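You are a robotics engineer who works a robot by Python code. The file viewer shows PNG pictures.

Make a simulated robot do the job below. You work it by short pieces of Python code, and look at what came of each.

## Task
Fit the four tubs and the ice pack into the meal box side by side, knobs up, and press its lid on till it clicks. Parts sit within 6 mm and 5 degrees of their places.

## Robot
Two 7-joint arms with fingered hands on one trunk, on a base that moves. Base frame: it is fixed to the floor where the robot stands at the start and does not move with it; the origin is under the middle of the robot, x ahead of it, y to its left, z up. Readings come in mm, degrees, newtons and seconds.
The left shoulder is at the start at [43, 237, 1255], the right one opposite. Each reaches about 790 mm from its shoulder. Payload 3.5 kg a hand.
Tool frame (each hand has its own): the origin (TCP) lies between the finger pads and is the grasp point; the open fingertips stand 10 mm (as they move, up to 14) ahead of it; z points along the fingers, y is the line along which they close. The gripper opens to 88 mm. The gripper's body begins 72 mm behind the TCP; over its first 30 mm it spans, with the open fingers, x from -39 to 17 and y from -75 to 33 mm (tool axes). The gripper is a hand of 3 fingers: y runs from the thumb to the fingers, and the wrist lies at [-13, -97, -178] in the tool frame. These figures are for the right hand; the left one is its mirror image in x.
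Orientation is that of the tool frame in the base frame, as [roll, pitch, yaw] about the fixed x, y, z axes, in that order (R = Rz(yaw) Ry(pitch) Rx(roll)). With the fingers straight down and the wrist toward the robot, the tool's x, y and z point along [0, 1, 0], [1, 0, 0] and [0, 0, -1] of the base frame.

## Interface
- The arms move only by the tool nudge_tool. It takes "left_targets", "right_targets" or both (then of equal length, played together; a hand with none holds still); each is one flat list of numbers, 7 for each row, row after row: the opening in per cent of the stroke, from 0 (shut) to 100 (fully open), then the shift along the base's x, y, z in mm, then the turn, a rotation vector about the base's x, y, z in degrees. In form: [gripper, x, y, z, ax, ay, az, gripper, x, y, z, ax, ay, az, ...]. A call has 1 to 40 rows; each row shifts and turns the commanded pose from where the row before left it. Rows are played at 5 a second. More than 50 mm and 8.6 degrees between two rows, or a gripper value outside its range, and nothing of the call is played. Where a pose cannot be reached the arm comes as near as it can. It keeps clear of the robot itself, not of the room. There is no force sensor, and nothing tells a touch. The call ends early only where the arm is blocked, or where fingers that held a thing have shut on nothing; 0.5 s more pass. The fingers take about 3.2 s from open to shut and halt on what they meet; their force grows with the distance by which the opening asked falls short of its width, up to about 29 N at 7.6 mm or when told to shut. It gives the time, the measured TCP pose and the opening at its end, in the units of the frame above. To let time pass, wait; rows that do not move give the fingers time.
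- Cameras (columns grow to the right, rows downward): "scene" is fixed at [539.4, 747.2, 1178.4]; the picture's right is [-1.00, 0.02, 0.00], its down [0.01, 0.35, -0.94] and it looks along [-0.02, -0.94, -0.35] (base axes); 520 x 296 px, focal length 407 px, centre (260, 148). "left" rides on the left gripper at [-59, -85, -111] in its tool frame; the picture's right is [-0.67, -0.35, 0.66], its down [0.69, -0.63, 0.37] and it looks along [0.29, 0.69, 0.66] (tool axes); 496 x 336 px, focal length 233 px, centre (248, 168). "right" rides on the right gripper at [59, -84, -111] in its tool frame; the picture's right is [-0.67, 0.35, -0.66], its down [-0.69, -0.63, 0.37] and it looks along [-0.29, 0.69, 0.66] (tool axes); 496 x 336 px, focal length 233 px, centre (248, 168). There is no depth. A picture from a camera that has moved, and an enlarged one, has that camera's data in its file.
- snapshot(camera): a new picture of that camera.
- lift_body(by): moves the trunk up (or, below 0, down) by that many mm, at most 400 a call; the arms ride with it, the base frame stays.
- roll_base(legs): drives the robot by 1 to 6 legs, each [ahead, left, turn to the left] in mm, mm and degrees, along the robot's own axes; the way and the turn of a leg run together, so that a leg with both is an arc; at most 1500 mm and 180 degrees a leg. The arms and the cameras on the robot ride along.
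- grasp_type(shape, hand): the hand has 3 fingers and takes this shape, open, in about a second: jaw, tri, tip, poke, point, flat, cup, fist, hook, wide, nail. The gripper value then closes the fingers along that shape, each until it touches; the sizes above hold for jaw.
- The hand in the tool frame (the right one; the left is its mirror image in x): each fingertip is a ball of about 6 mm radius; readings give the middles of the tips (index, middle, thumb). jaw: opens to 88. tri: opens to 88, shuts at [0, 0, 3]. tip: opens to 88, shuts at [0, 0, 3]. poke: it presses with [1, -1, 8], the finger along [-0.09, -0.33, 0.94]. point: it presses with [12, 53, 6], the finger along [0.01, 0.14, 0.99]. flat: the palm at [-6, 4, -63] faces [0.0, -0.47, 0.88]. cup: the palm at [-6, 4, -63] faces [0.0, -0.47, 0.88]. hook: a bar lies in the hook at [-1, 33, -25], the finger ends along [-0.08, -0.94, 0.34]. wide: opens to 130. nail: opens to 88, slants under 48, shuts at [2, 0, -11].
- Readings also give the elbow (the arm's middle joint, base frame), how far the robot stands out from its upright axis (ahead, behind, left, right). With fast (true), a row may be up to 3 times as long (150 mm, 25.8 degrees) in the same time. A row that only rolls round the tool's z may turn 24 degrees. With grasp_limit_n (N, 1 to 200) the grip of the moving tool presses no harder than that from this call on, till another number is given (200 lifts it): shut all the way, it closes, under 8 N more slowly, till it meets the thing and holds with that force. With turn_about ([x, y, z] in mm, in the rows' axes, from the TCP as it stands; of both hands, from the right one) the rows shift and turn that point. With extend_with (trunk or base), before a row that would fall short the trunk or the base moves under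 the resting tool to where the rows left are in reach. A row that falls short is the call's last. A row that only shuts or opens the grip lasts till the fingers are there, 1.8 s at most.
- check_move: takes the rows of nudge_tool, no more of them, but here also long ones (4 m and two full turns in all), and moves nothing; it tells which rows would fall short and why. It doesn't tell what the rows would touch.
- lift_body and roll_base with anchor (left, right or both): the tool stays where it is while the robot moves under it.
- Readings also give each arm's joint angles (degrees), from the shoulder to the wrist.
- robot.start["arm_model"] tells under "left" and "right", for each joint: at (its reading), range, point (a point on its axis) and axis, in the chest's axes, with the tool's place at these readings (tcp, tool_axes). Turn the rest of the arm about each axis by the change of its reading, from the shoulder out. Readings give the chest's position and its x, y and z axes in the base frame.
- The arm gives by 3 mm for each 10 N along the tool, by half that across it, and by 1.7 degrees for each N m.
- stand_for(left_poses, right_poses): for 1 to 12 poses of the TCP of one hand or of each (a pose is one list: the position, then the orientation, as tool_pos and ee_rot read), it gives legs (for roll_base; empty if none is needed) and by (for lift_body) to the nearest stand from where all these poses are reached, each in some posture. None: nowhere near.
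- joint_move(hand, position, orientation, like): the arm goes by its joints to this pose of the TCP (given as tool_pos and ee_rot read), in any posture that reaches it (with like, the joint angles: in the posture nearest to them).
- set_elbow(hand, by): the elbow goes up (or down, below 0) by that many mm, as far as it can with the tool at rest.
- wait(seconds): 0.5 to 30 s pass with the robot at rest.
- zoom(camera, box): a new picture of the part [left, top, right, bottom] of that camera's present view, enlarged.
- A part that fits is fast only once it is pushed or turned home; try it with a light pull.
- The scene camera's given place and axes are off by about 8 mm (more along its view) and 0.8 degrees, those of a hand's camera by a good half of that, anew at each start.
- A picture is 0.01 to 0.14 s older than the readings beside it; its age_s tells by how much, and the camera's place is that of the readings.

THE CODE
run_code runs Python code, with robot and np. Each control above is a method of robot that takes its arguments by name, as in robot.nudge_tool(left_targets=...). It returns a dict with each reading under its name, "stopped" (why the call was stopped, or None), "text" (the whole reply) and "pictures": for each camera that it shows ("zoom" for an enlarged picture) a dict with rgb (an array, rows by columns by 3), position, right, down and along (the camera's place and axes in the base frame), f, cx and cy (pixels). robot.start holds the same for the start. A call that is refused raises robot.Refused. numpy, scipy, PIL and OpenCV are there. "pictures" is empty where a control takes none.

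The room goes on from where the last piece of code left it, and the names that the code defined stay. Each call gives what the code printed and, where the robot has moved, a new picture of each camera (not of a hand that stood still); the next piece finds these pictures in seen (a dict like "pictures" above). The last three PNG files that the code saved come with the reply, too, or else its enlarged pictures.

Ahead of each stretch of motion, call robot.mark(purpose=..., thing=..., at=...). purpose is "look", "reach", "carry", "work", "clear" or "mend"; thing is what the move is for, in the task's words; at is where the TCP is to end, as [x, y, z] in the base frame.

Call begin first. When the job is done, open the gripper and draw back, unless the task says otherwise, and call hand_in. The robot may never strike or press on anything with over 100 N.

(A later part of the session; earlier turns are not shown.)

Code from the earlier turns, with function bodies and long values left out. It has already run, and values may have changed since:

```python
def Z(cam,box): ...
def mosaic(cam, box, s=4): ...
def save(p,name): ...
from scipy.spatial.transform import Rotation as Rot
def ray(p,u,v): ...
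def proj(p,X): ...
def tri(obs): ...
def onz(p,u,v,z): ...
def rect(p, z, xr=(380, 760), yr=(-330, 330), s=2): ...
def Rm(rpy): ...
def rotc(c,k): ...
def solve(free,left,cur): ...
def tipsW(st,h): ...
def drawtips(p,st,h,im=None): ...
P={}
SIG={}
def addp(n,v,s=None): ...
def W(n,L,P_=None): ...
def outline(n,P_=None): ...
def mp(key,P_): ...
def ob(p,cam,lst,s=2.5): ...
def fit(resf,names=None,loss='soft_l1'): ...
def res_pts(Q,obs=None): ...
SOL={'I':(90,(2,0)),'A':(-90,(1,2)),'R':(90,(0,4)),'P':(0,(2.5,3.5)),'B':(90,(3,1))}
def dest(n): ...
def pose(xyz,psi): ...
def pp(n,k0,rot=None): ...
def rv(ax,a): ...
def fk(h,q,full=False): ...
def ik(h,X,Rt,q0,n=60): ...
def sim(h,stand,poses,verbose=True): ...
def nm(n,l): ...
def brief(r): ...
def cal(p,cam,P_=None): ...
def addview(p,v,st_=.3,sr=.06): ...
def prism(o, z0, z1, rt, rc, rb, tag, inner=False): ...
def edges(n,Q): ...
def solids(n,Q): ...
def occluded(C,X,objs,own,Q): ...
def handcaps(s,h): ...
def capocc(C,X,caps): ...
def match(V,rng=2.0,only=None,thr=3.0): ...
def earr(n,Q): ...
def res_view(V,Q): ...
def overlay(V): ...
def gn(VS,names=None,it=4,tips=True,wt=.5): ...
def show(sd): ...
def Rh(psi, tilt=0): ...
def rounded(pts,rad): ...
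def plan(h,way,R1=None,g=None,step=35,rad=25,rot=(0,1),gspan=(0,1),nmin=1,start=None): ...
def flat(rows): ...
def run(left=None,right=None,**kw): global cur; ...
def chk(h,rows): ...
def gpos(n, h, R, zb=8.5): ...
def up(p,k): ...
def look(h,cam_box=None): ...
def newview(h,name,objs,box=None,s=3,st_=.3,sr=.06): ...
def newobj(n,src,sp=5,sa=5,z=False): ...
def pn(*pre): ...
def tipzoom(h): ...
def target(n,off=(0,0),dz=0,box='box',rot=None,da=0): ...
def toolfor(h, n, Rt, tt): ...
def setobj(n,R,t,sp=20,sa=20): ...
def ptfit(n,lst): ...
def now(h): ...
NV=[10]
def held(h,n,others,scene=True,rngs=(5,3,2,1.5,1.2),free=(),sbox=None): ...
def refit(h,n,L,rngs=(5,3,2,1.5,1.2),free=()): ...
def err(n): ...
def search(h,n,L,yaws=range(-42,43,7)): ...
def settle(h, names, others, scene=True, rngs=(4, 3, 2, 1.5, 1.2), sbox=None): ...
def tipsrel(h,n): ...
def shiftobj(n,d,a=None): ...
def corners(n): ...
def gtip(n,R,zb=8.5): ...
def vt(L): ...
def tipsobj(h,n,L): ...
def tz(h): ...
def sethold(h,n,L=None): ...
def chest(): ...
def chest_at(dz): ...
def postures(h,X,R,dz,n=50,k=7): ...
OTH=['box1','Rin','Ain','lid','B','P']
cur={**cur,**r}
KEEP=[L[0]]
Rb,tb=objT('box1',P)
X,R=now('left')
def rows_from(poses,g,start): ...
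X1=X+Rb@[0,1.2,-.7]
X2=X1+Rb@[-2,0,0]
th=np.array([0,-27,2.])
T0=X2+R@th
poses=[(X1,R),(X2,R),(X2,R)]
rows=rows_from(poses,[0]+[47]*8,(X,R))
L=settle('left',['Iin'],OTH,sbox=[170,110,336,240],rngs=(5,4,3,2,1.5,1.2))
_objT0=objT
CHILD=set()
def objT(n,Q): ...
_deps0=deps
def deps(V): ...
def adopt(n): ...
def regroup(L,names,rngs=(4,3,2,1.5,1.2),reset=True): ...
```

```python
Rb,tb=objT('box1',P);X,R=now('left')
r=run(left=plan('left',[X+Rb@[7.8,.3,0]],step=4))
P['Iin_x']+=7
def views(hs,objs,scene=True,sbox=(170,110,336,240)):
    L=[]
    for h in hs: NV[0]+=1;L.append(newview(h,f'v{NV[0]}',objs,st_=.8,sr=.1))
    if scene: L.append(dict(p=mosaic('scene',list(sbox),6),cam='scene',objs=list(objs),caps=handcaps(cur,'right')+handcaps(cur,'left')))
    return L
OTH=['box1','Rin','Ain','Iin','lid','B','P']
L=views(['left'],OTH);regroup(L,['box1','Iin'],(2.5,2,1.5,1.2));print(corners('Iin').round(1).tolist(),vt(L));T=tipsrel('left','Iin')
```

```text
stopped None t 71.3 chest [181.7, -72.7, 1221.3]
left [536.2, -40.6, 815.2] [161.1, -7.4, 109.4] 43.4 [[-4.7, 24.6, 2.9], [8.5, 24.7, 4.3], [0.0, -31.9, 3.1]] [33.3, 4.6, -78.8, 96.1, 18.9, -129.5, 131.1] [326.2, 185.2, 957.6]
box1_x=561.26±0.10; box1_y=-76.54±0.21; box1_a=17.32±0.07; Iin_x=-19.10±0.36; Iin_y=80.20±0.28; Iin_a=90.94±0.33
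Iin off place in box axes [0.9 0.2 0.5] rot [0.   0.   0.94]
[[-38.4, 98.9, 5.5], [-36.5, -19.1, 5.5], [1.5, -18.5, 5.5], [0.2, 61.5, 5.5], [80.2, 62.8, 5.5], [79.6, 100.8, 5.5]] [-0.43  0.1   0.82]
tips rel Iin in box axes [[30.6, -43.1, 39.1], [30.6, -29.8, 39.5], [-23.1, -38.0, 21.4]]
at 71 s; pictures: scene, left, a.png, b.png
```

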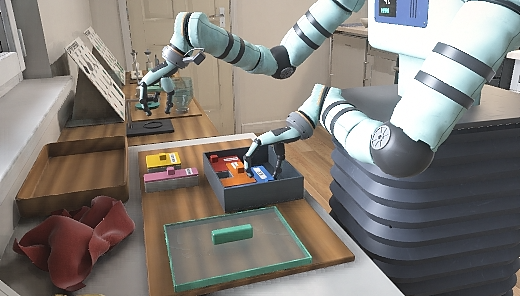

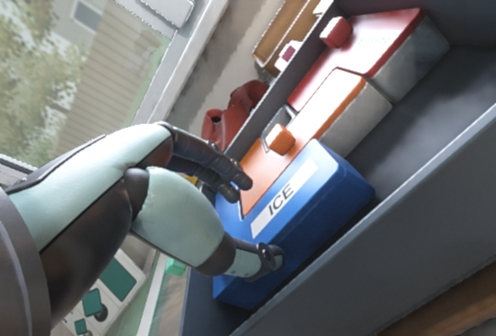

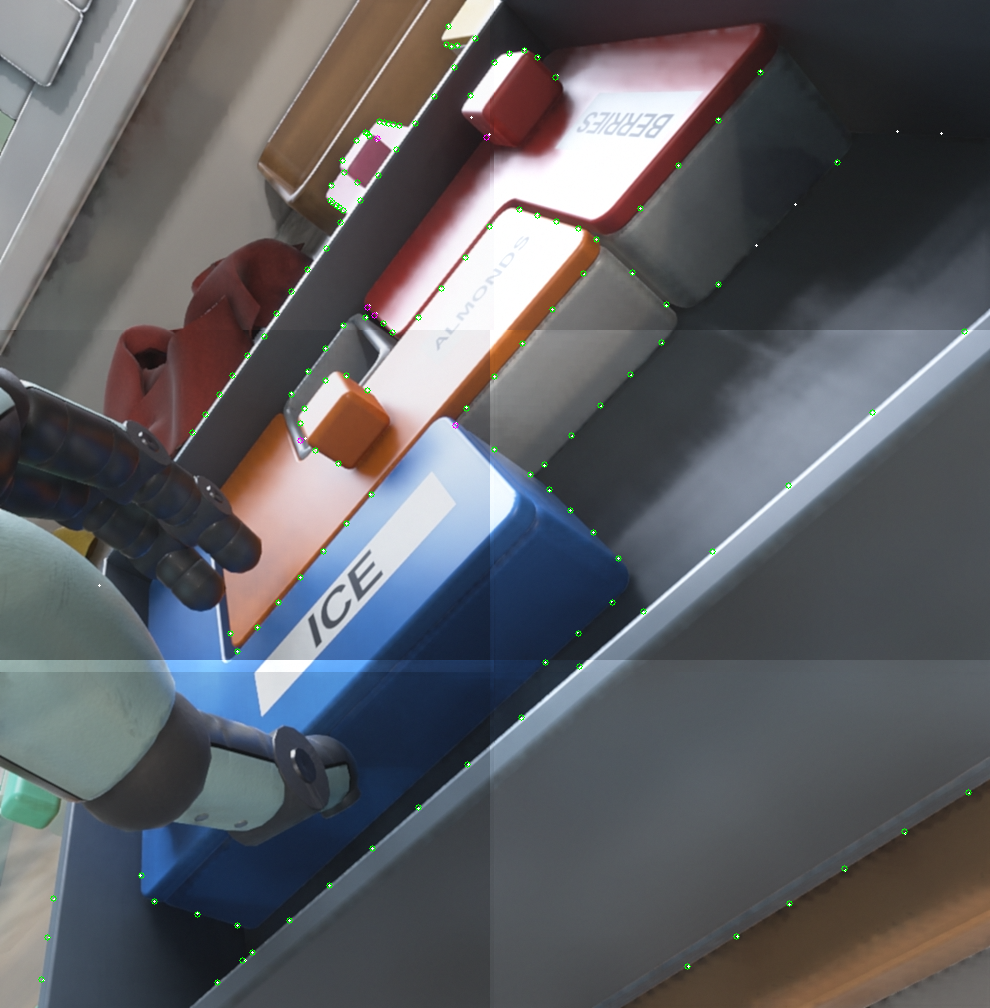

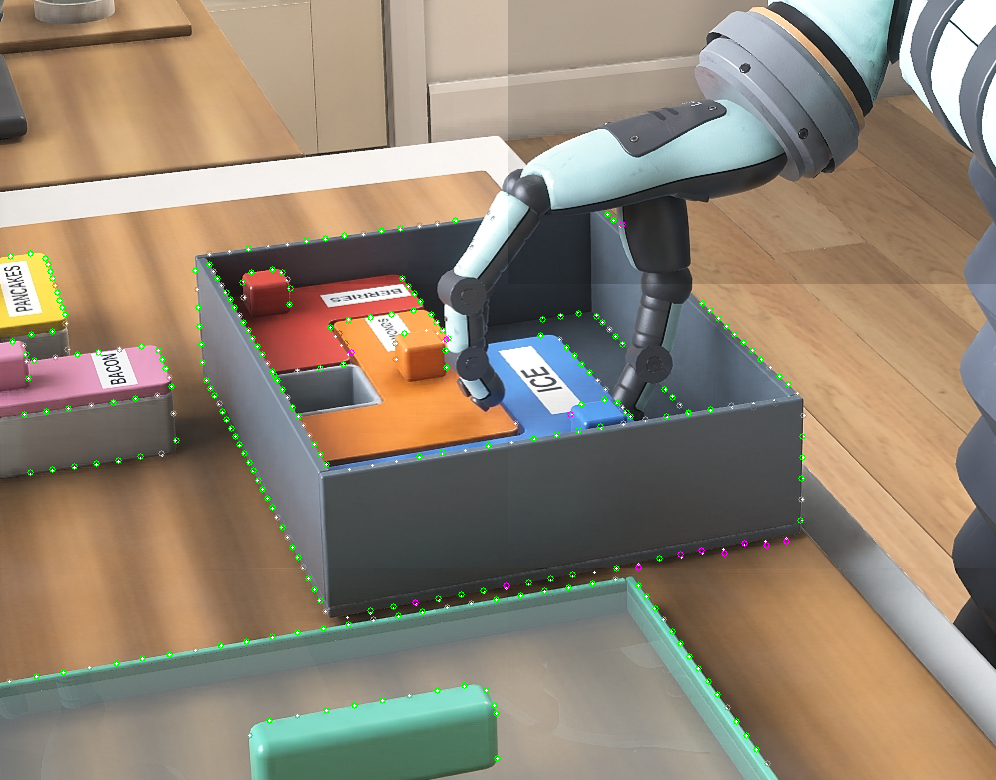

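```python
Rb,tb=objT('box1',P);X,R=now('left')
RgL=Rh(P['lid_a']-90);XgL=np.array([P['lid_x'],P['lid_y'],801.])
ll=plan('left',[X+Rb@[-3,0,2],X+Rb@[-3,0,62],XgL+[0,0,80]],RgL,g=40,rad=[2,28],rot=(.17,1),gspan=(.4,1));print(len(ll));chk('left',ll+[[40,0,0,-80,0,0,0]])
RgB=Rh(P['B_a']);XgB=gtip('B',RgB,8.5)
robot.mark(purpose='clear',thing='ice pack',at=(XgL+[0,0,80]).round(1).tolist())
r=run(left=ll)
rr=plan('right',[XgB+[0,0,60],XgB+[0,0,26]],RgB,g=34,rad=40);
Ro,to=objT('B',P);Rt,tt=target('B',box='box1');D=Rt@Ro.T;Xe=tt+D@(XgB-to)
chk('right',rr+[[34,0,0,-26,0,0,0],[0,0,0,70,0,0,0],[0,*(Xe-XgB)[:2],0,0,0,91],[0,0,0,-65,0,0,0]])
```

```text
19
every row is in reach
left fingertips at the last pose, as now bent (base frame): [[594.0, 134.0, 798.0], [608.0, 138.0, 797.0], [584.0, 190.0, 798.0]]
stopped None t 75.7 chest [181.7, -71.3, 1221.0]
left [593.2, 159.3, 880.8] [179.8, -0.1, 16.0] 34.7 [[-4.9, 23.4, 2.6], [8.9, 23.6, 4.6], [0.3, -25.2, 3.3]] [107.4, 41.1, -146.5, 96.5, 35.2, 27.5, 36.3] [446.2, 309.2, 1314.7]
every row is in reach
right fingertips at the last pose, as now bent (base frame): [[486.0, -38.0, 816.0], [499.0, -58.0, 860.0], [498.0, -77.0, 818.0]]
at 76 s; pictures: scene, left
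```

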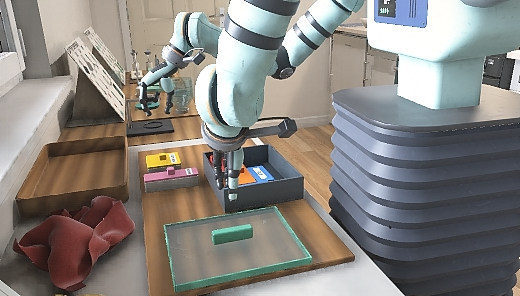

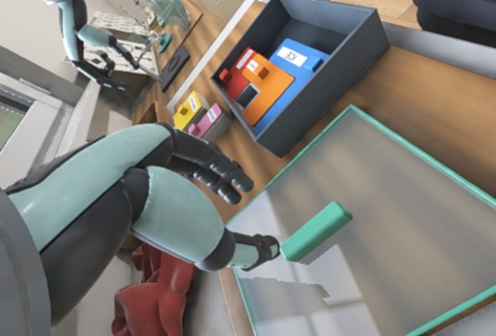

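```python
robot.mark(purpose='reach',thing='bacon tub',at=XgB.round(1).tolist())
rr=plan('right',[XgB+[0,0,60],XgB+[0,0,22]],RgB,g=34,rad=40)
r=run(right=rr)
L=views(['right'],OTH,sbox=(125,130,212,200));regroup(L,['B'],(3,2,1.5,1.2));tipsobj('right','B',L)
LL=views(['left'],OTH,scene=False);regroup(LL,['Iin'],(3,2,1.5,1.2));print(vt(LL),corners('Iin').round(1).tolist())
save(overlay(L[0]),'b.png')
```

```text
stopped None t 77.4 chest [181.6, -70.8, 1220.9]
right [736.4, -84.0, 837.4] [-179.8, 0.2, 105.9] 27.4 [[-0.1, 19.2, 3.6], [-6.6, -3.5, -40.1], [-0.4, -21.7, 1.4]] [30.7, 17.8, -27.5, 90.7, 34.4, -87.2, 58.5] [445.7, -323.7, 972.4]
B_x=737.12±0.15; B_y=-82.93±0.21; B_a=15.75±0.21
B off place in box axes [225.99 -98.44  -5.  ] rot [  0.     0.   -91.57]
tips in B [[18.6, -0.3, 60.6], [-4.0, -6.7, 104.4], [-22.3, -0.7, 62.9]] view t [0.35 0.06 1.06]
Iin_x=-18.77±0.37; Iin_y=79.87±0.55; Iin_a=90.92±0.39
Iin off place in box axes [ 1.23 -0.13  0.5 ] rot [0.   0.   0.92]
[0.54 0.87 0.33] [[-38.1, 98.6, 5.5], [-36.2, -19.4, 5.5], [1.8, -18.8, 5.5], [0.5, 61.2, 5.5], [80.5, 62.5, 5.5], [79.9, 100.5, 5.5]]
at 77 s; pictures: scene, right, a.png, b.png
```

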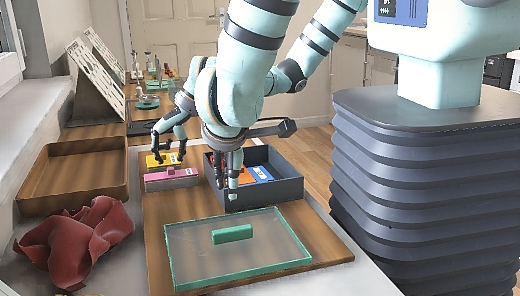

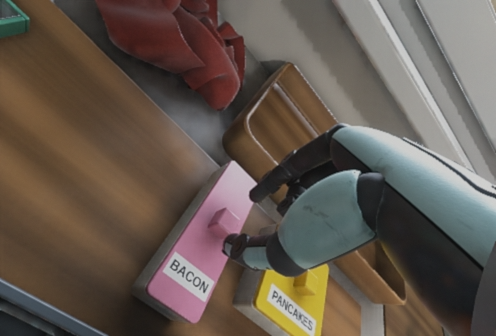

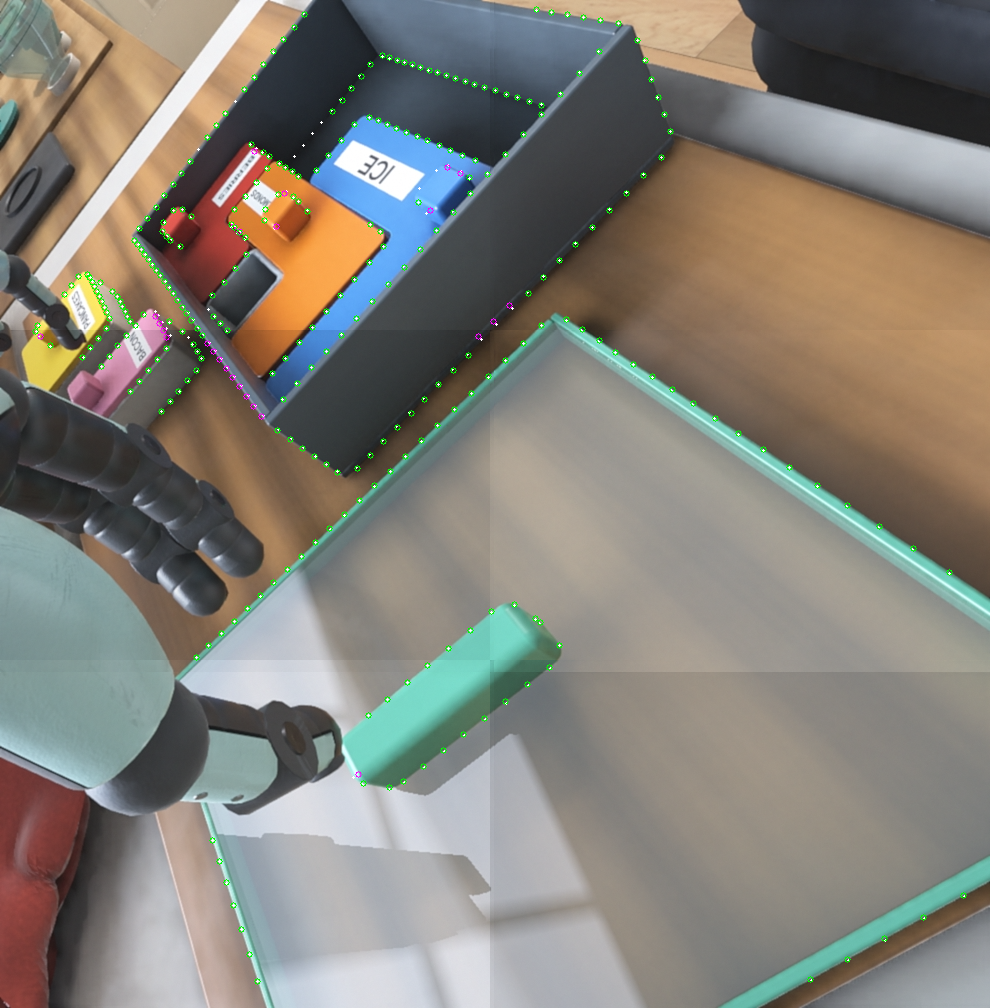

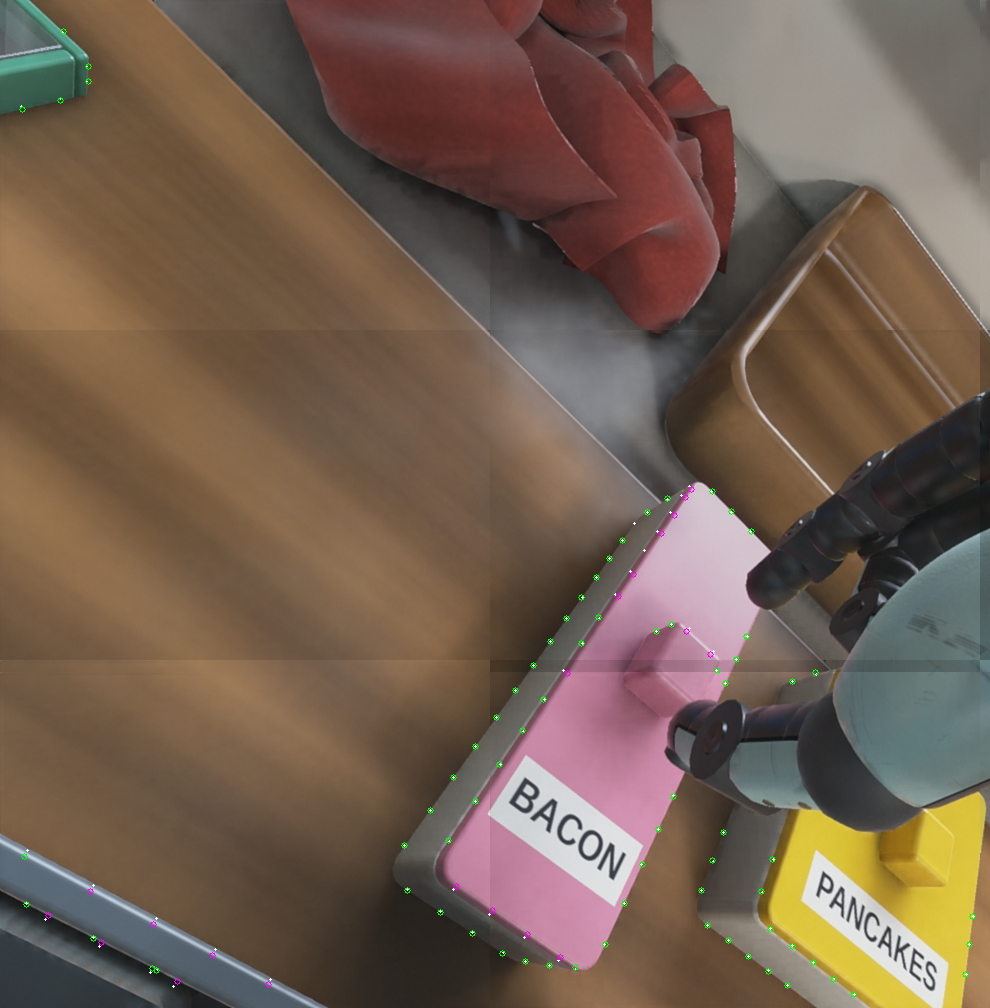

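```python
X,R=now('right');Ro,to=objT('B',P)
rows=plan('right',[X+Ro@[1.5,.5,-23.7]],step=10)+[[0,0,0,0,0,0,0]]
r=run(right=rows,grasp_limit_n=5)
sethold('right','B')
OTH=['box1','Rin','Ain','Iin','lid','P']
L=held('right','B1',OTH,sbox=(125,130,212,200));tz('right')
```

```text
stopped None t 80.0 chest [181.8, -69.8, 1220.7]
right [736.8, -83.5, 812.2] [-179.8, 0.2, 105.9] 11.2 [[0.4, 10.4, 3.5], [-6.6, -3.7, -44.2], [0.4, -14.6, 2.0]] [30.3, 17.5, -29.0, 86.7, 31.5, -81.6, 57.4] [442.8, -324.9, 969.3]
B1_x=735.36±0.21; B1_y=-82.81±0.35; B1_z=0.26±0.24; B1_a=16.09±0.26; B1_u=-0.08±0.43; B1_v=0.27±0.29
view t [0.26, -0.01, -0.01] w [0.0, -0.01, 0.0]
tips in obj [[11.9, 0.6, 35.8], [-2.3, -6.2, 83.5], [-13.1, 0.7, 37.2]]
B1 off place in box axes [224.34 -97.81  -4.74] rot [ -0.22   0.22 -91.23]
at 80 s; pictures: scene, right, a.png, b.png, c.png
```

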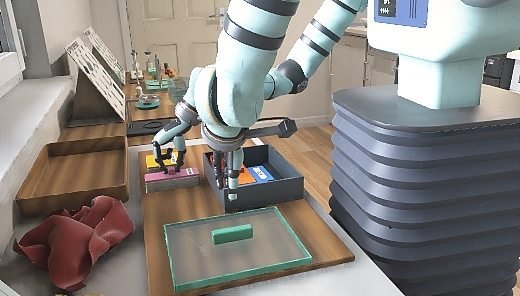

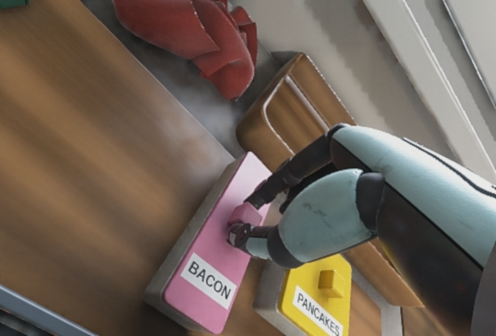

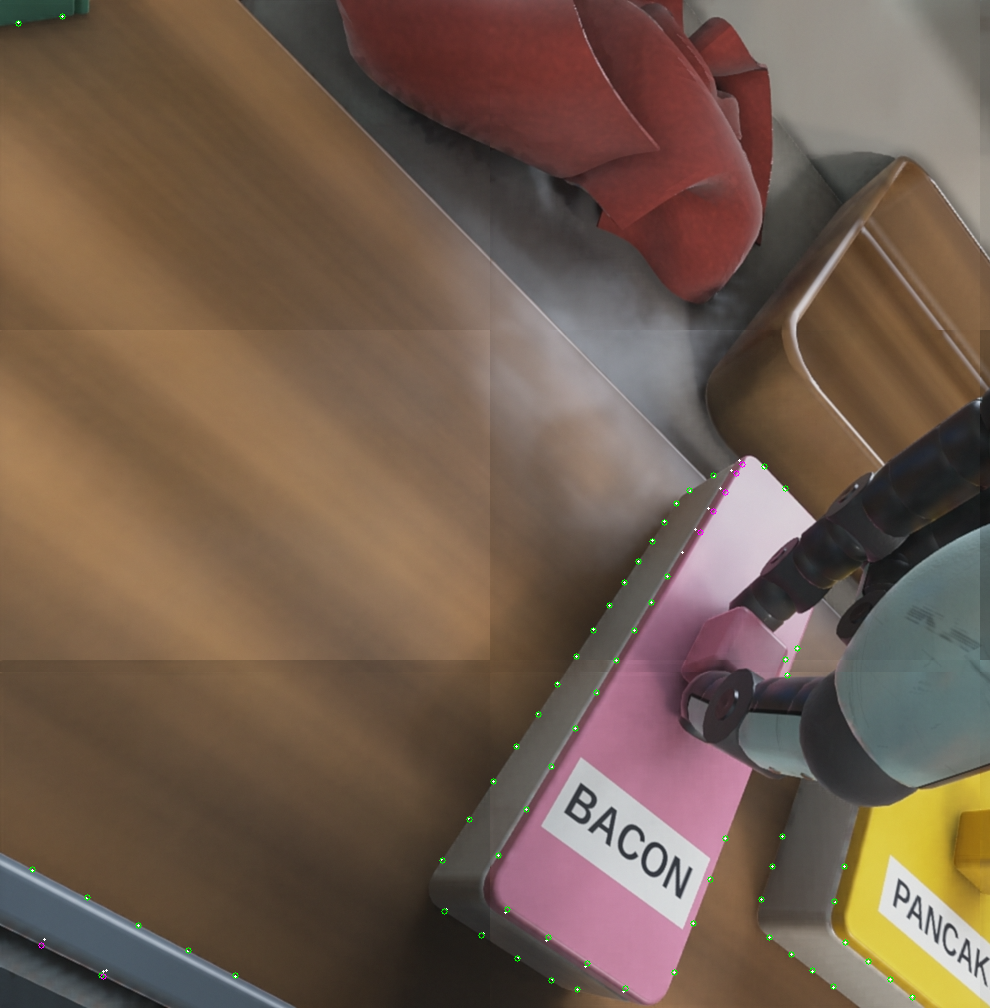

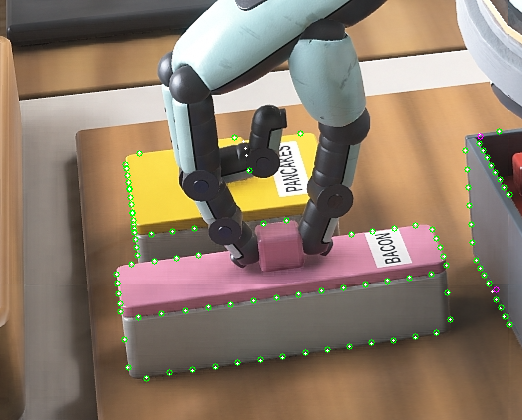

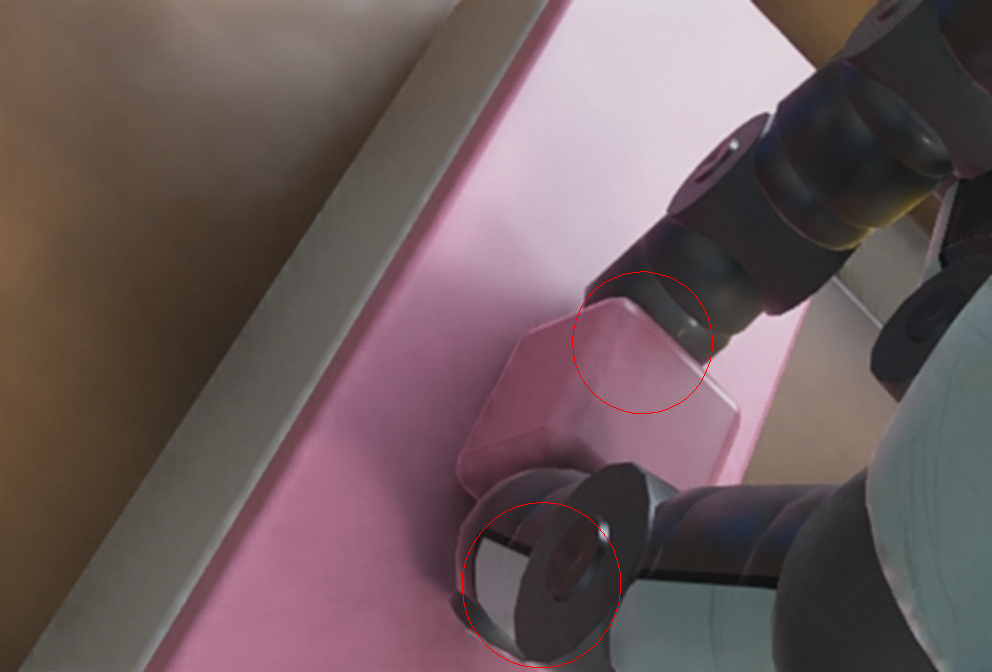

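```python
X,R=now('right')
Xe,Re=toolfor('right','B1',*target('B',box='box1',off=(2,-25),dz=55))
robot.mark(purpose='carry',thing='bacon tub',at=toolfor('right','B1',*target('B',box='box1'))[0].round(1).tolist())
rows=plan('right',[X+[0,0,80],[Xe[0],Xe[1],X[2]+80],Xe],Re,rad=[25,19],rot=(.16,.95));print(len(rows));chk('right',rows)
r=run(right=rows)
L=held('right','B2',OTH,sbox=(195,125,336,225));search('right','B2',L,[-7,0,7]);print(corners('B2').round(1).tolist())
```

```text
20
every row is in reach
right fingertips at the last pose, as now bent (base frame): [[499.0, -69.0, 869.0], [509.0, -80.0, 917.0], [506.0, -92.0, 871.0]]
stopped None t 84.3 chest [181.3, -70.3, 1221.0]
right [501.4, -79.0, 873.6] [179.8, -0.2, -162.6] 9.7 [[0.4, 10.4, 3.5], [-7.2, -3.2, -48.4], [0.4, -14.6, 2.0]] [22.9, 36.2, -38.2, 121.1, 92.2, -92.6, -9.5] [422.1, -424.4, 988.2]
B2_x=502.74±0.18; B2_y=-81.83±0.32; B2_z=58.66±0.17; B2_a=106.99±0.15; B2_u=-1.53±0.24; B2_v=0.23±0.39
view t [0.62, 0.64, 1.38] w [0.24, -0.06, -0.01]
tips in obj [[12.3, 2.1, 35.9], [-2.7, -5.2, 87.4], [-12.7, 1.9, 36.7]]
B2 off place in box axes [  2.55 -27.62  53.66] rot [-1.39  0.67 -0.33]
score 98
B2_x=502.74±0.18; B2_y=-81.82±0.32; B2_z=58.66±0.17; B2_a=106.99±0.15; B2_u=-1.52±0.24; B2_v=0.23±0.39
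view t [0.62, 0.64, 1.37] w [0.24, -0.06, -0.01]
tips in obj [[12.3, 2.1, 35.9], [-2.7, -5.2, 87.4], [-12.7, 1.9, 36.7]]
B2 off place in box axes [  2.56 -27.62  53.66] rot [-1.39  0.67 -0.33]
[[-76.1, 71.5, 57.5], [-76.8, -46.5, 60.3], [-38.8, -46.7, 59.9], [-38.1, 71.2, 57.0]]
at 84 s; pictures: scene, right, a.png, b.png
```

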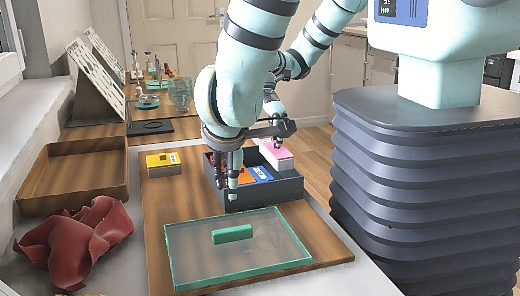

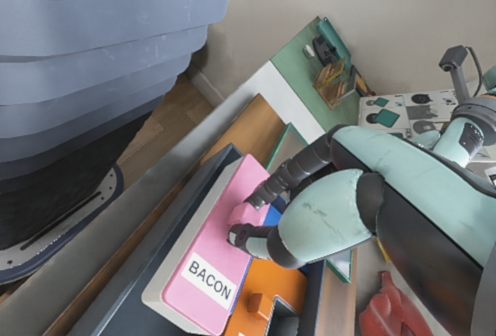

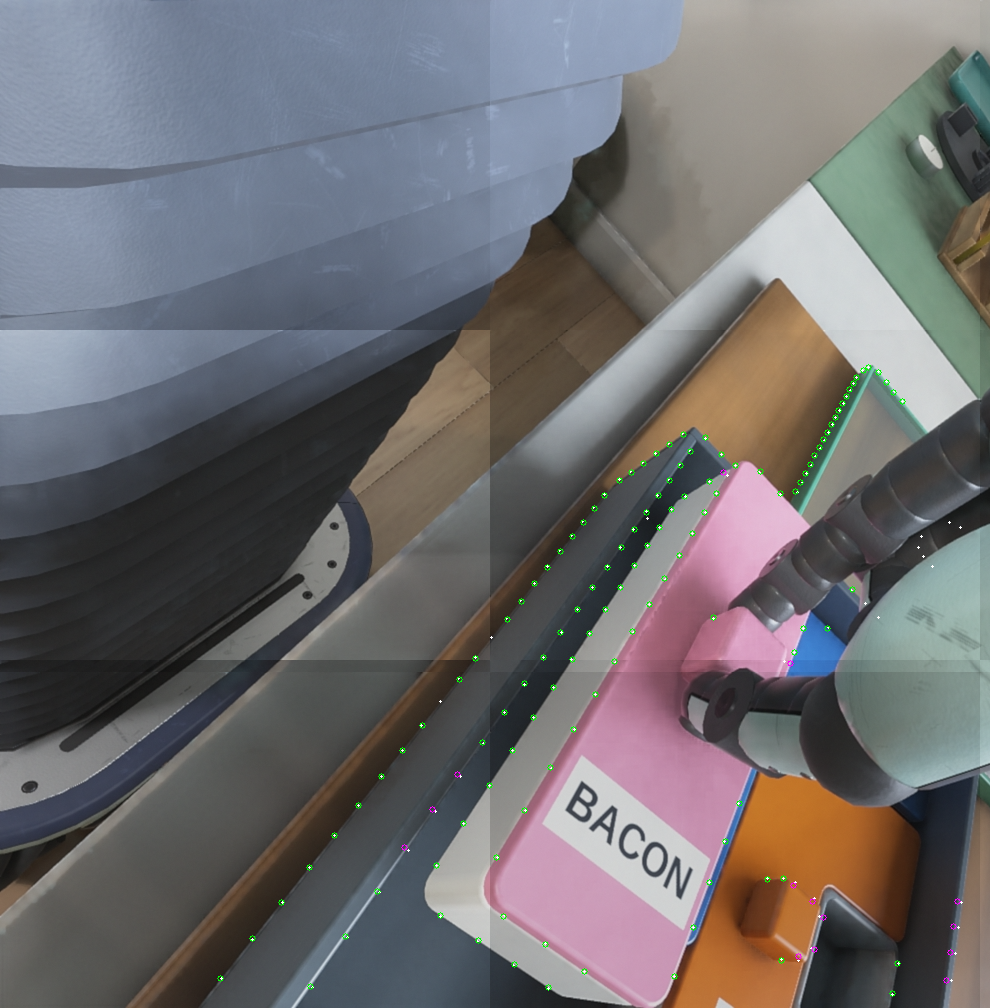

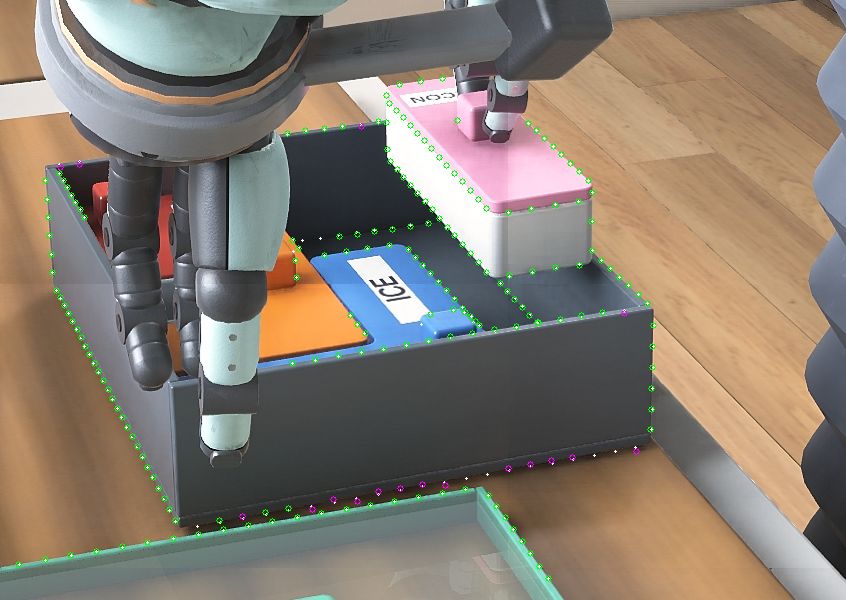

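```python
Xe,Re=toolfor('right','B2',*target('B',box='box1',off=(1.0,-5),dz=34,da=.4))
r=run(right=plan('right',[Xe],Re,step=11,rot=(0,.6)))
L=held('right','B3',OTH,sbox=(195,125,336,225),rngs=(3,2,1.5,1.2));print(corners('B3').round(1).tolist())
```

```text
stopped None t 85.4 chest [181.4, -70.0, 1221.0]
right [492.7, -58.1, 853.7] [178.4, 0.5, -162.2] 9.7 [[0.4, 10.4, 3.5], [-7.2, -3.2, -48.4], [0.4, -14.6, 2.0]] [21.3, 32.2, -40.1, 118.3, 87.6, -89.9, -13.0] [411.9, -406.3, 972.8]
B3_x=494.36±0.28; B3_y=-60.01±0.33; B3_z=39.62±0.18; B3_a=107.54±0.19; B3_u=-0.07±0.30; B3_v=0.61±0.56
view t [0.16, -0.08, -0.29] w [0.03, 0.01, -0.04]
tips in obj [[12.5, 1.5, 36.9], [-2.4, -5.2, 88.6], [-12.5, 1.4, 37.8]]
B3 off place in box axes [ 1.05 -4.3  34.62] rot [0.11 0.61 0.22]
[[-78.2, 94.6, 39.9], [-77.7, -23.4, 39.7], [-39.7, -23.2, 39.3], [-40.2, 94.8, 39.5]]
at 85 s; pictures: scene, right, a.png, b.png
```

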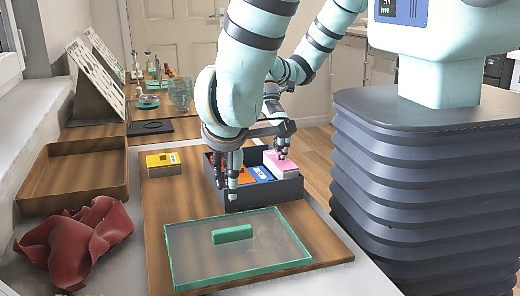

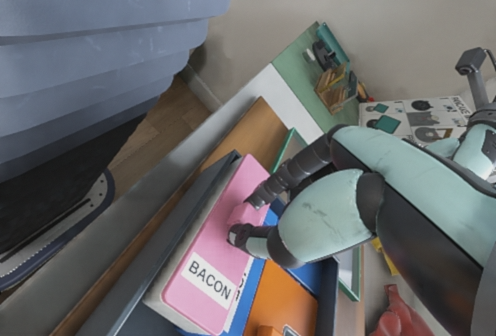

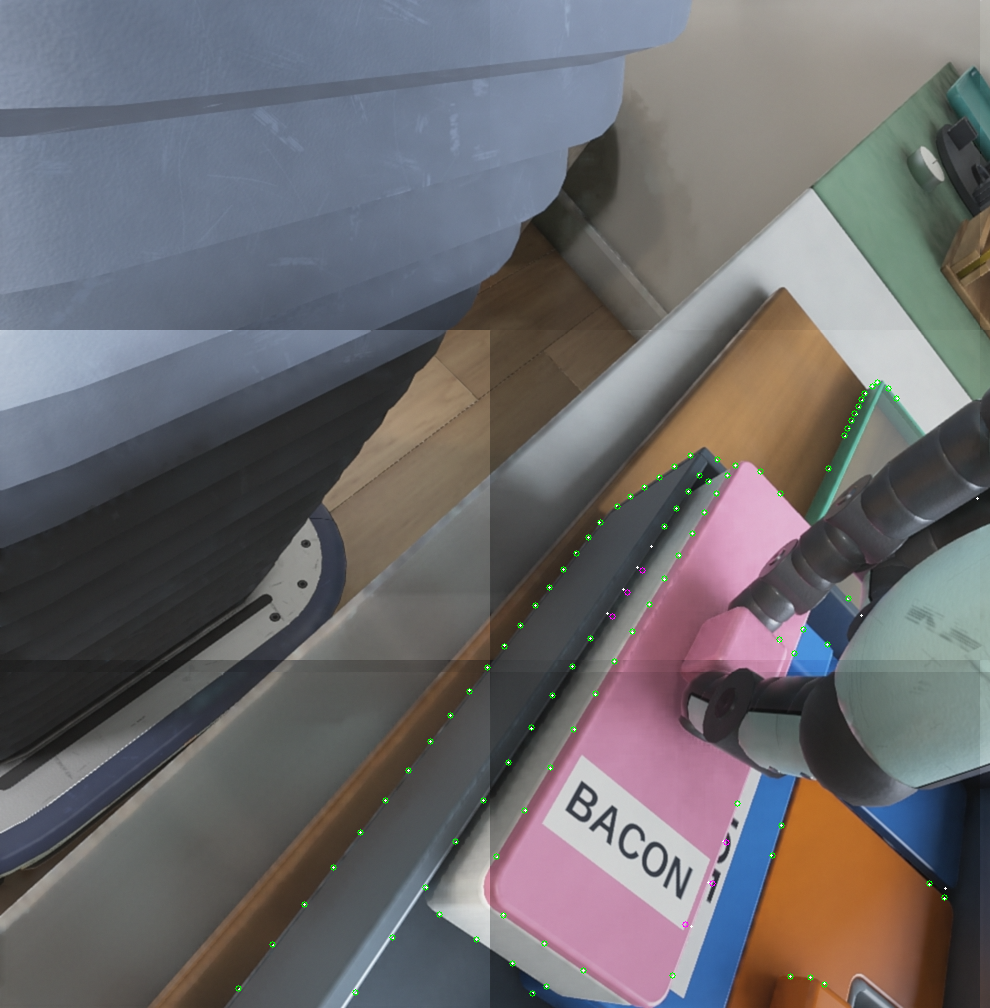

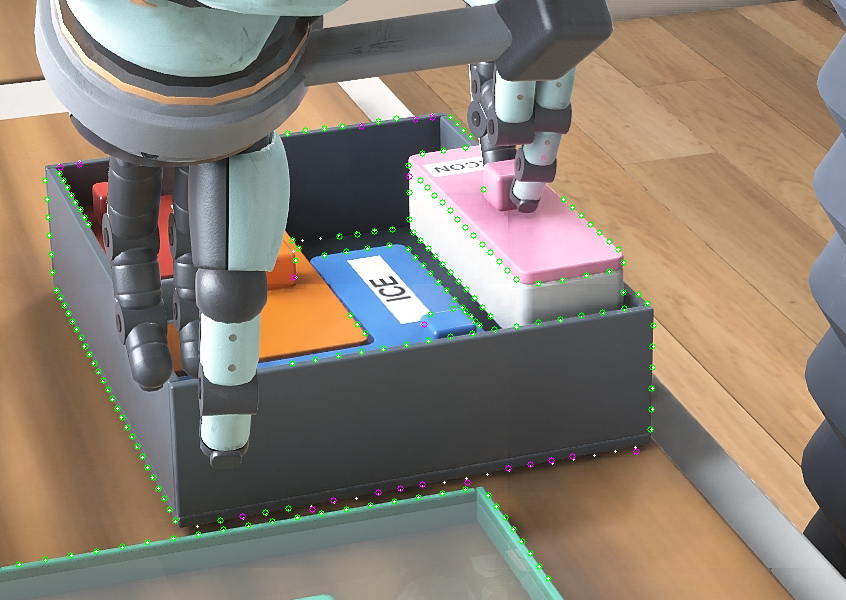

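```python
Rb,tb=objT('box1',P);X,R=now('right')
r=run(right=plan('right',[X+Rb@[-.4,2.5,-14],X+Rb@[-.4,3.5,-31],X+Rb@[-.4,5.2,-34]],None,step=9,rad=3))
L=held('right','B4',OTH,sbox=(195,125,336,225),rngs=(3,2,1.5,1.2));print(corners('B4').round(1).tolist())
```

```text
stopped None t 86.9 chest [181.3, -70.1, 1220.8]
right [492.5, -52.1, 819.2] [178.4, 0.5, -162.2] 9.7 [[0.4, 10.4, 3.5], [-7.2, -3.2, -48.4], [0.4, -14.6, 2.0]] [18.3, 29.1, -40.8, 113.1, 83.5, -87.1, -19.2] [395.5, -398.9, 960.5]
B4_x=491.87±0.77; B4_y=-54.76±0.55; B4_z=5.62±0.39; B4_a=106.97±0.59; B4_u=-0.64±1.05; B4_v=2.39±2.57
view t [-0.49, -0.62, -0.04] w [0.03, 0.04, -0.04]
tips in obj [[12.9, 1.3, 36.2], [-2.0, -3.8, 88.1], [-12.2, 1.0, 37.1]]
B4 off place in box axes [0.24 1.45 0.62] rot [ 0.09  2.48 -0.35]
[[-78.4, 100.6, 6.5], [-79.1, -17.4, 6.4], [-41.1, -17.7, 4.7], [-40.4, 100.3, 4.9]]
at 87 s; pictures: scene, right, a.png, b.png
```

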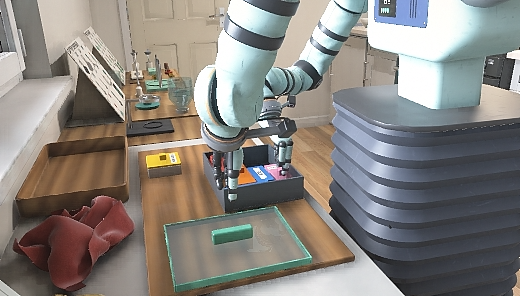

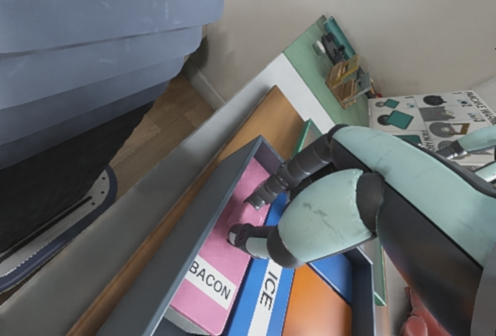

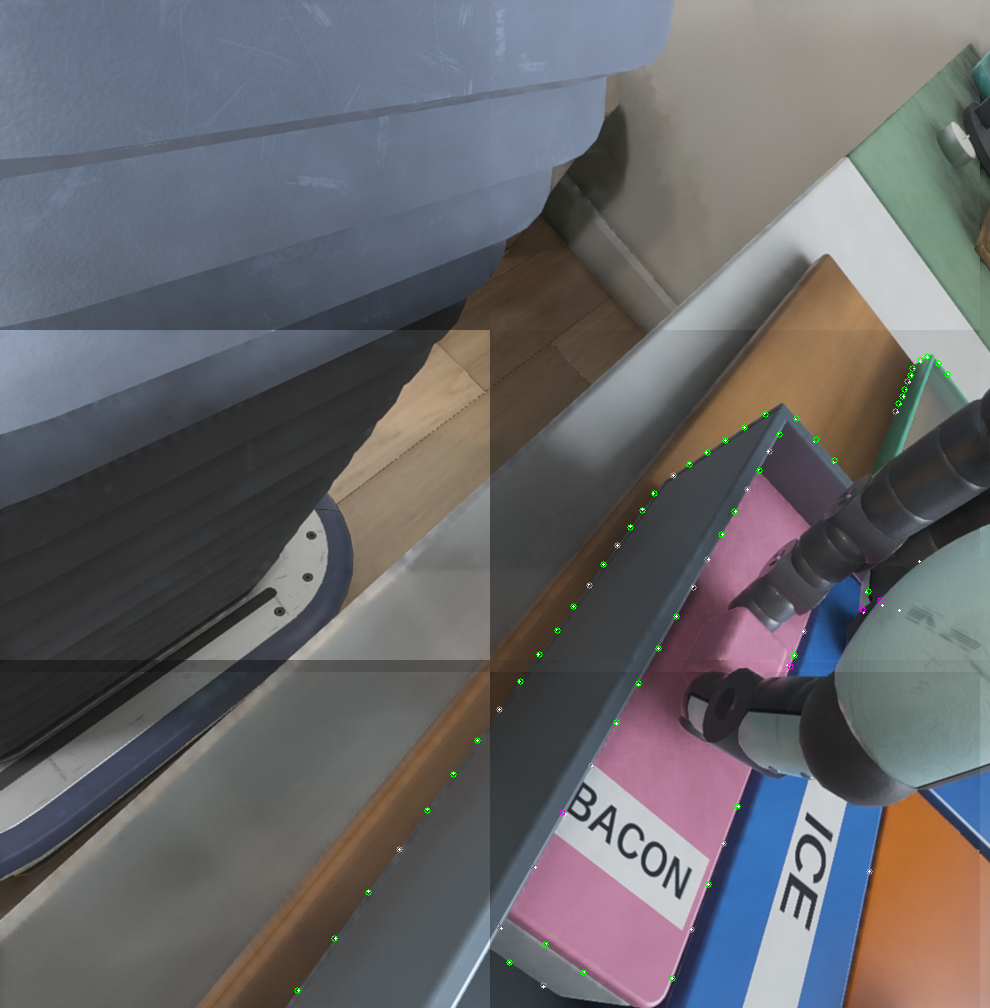

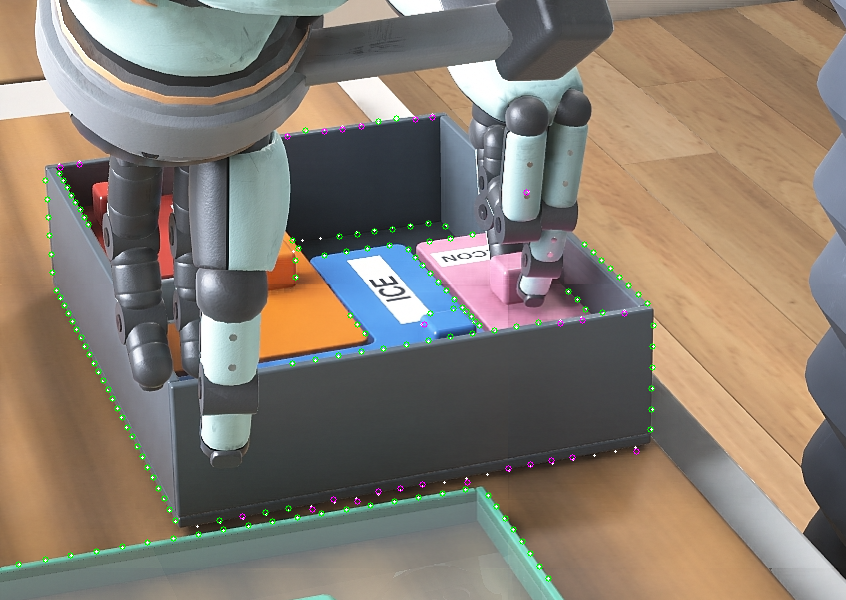

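```python
newobj('Bin','B4');addp('Bin_z',5.5,1);adopt('Bin')
X,R=now('right');RgP=Rh(P['P_a']);XgP=gtip('P',RgP,8.5)
robot.mark(purpose='clear',thing='bacon tub',at=(X+[0,0,40]).round(1).tolist())
r=run(right=[[30,0,0,0,0,0,0]])
robot.mark(purpose='reach',thing='pancakes tub',at=XgP.round(1).tolist())
rr=plan('right',[X+[0,0,55],XgP+[0,0,58],XgP+[0,0,22]],RgP,g=34,rad=[28,30],rot=(.1,.92));print(len(rr));chk('right',rr)
r=run(right=rr)
OTH=['box1','Rin','Ain','Iin','Bin','lid']
L=views(['right'],OTH+['P'],sbox=(125,130,212,200));regroup(L,['P'],(3,2,1.5,1.2));tipsobj('right','P',L)
LL=views(['left'],OTH+['P'],sbox=(195,125,336,225));regroup(LL,['Bin'],(3,2,1.5,1.2));print(vt(LL),corners('Bin').round(1).tolist())
save(overlay(L[0]),'c.png')
```

```text
stopped None t 88.4 chest [181.3, -70.1, 1220.8]
right [492.5, -52.0, 819.3] [178.4, 0.5, -162.2] 28.0 [[0.3, 20.0, 3.0], [-7.4, -2.6, -41.3], [-0.3, -19.9, 3.0]] [18.3, 29.1, -40.7, 113.2, 83.5, -87.1, -19.2] [395.5, -398.9, 960.5]
19
every row is in reach
right fingertips at the last pose, as now bent (base frame): [[792.0, -168.0, 834.0], [772.0, -181.0, 878.0], [753.0, -179.0, 834.0]]
stopped None t 92.6 chest [181.9, -70.1, 1220.6]
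right [772.6, -174.2, 837.9] [179.9, 0.1, 105.9] 30.3 [[0.6, 20.5, 3.7], [-7.6, -2.9, -38.6], [0.4, -21.1, 2.6]] [27.6, 24.7, -17.6, 89.2, 41.1, -80.9, 44.4] [438.4, -369.6, 975.7]
P_x=772.64±0.16; P_y=-171.23±0.38; P_a=15.84±0.21
P off place in box axes [213.61 -93.31  -5.  ] rot [ 0.    0.   -1.48]
tips in P [[19.5, -1.0, 60.2], [-4.0, -9.2, 102.5], [-22.1, -1.3, 61.2]] view t [-0.1  -0.34  0.12]
Bin_x=-58.98±0.21; Bin_y=41.26±0.55; Bin_a=90.06±0.46
Bin off place in box axes [1.02 1.26 0.5 ] rot [0.   0.   0.06]
[0.84 0.39 0.44] [[-78.0, 100.2, 5.5], [-77.9, -17.8, 5.5], [-39.9, -17.7, 5.5], [-40.0, 100.3, 5.5]]
at 93 s; pictures: scene, right, a.png, b.png, c.png
```

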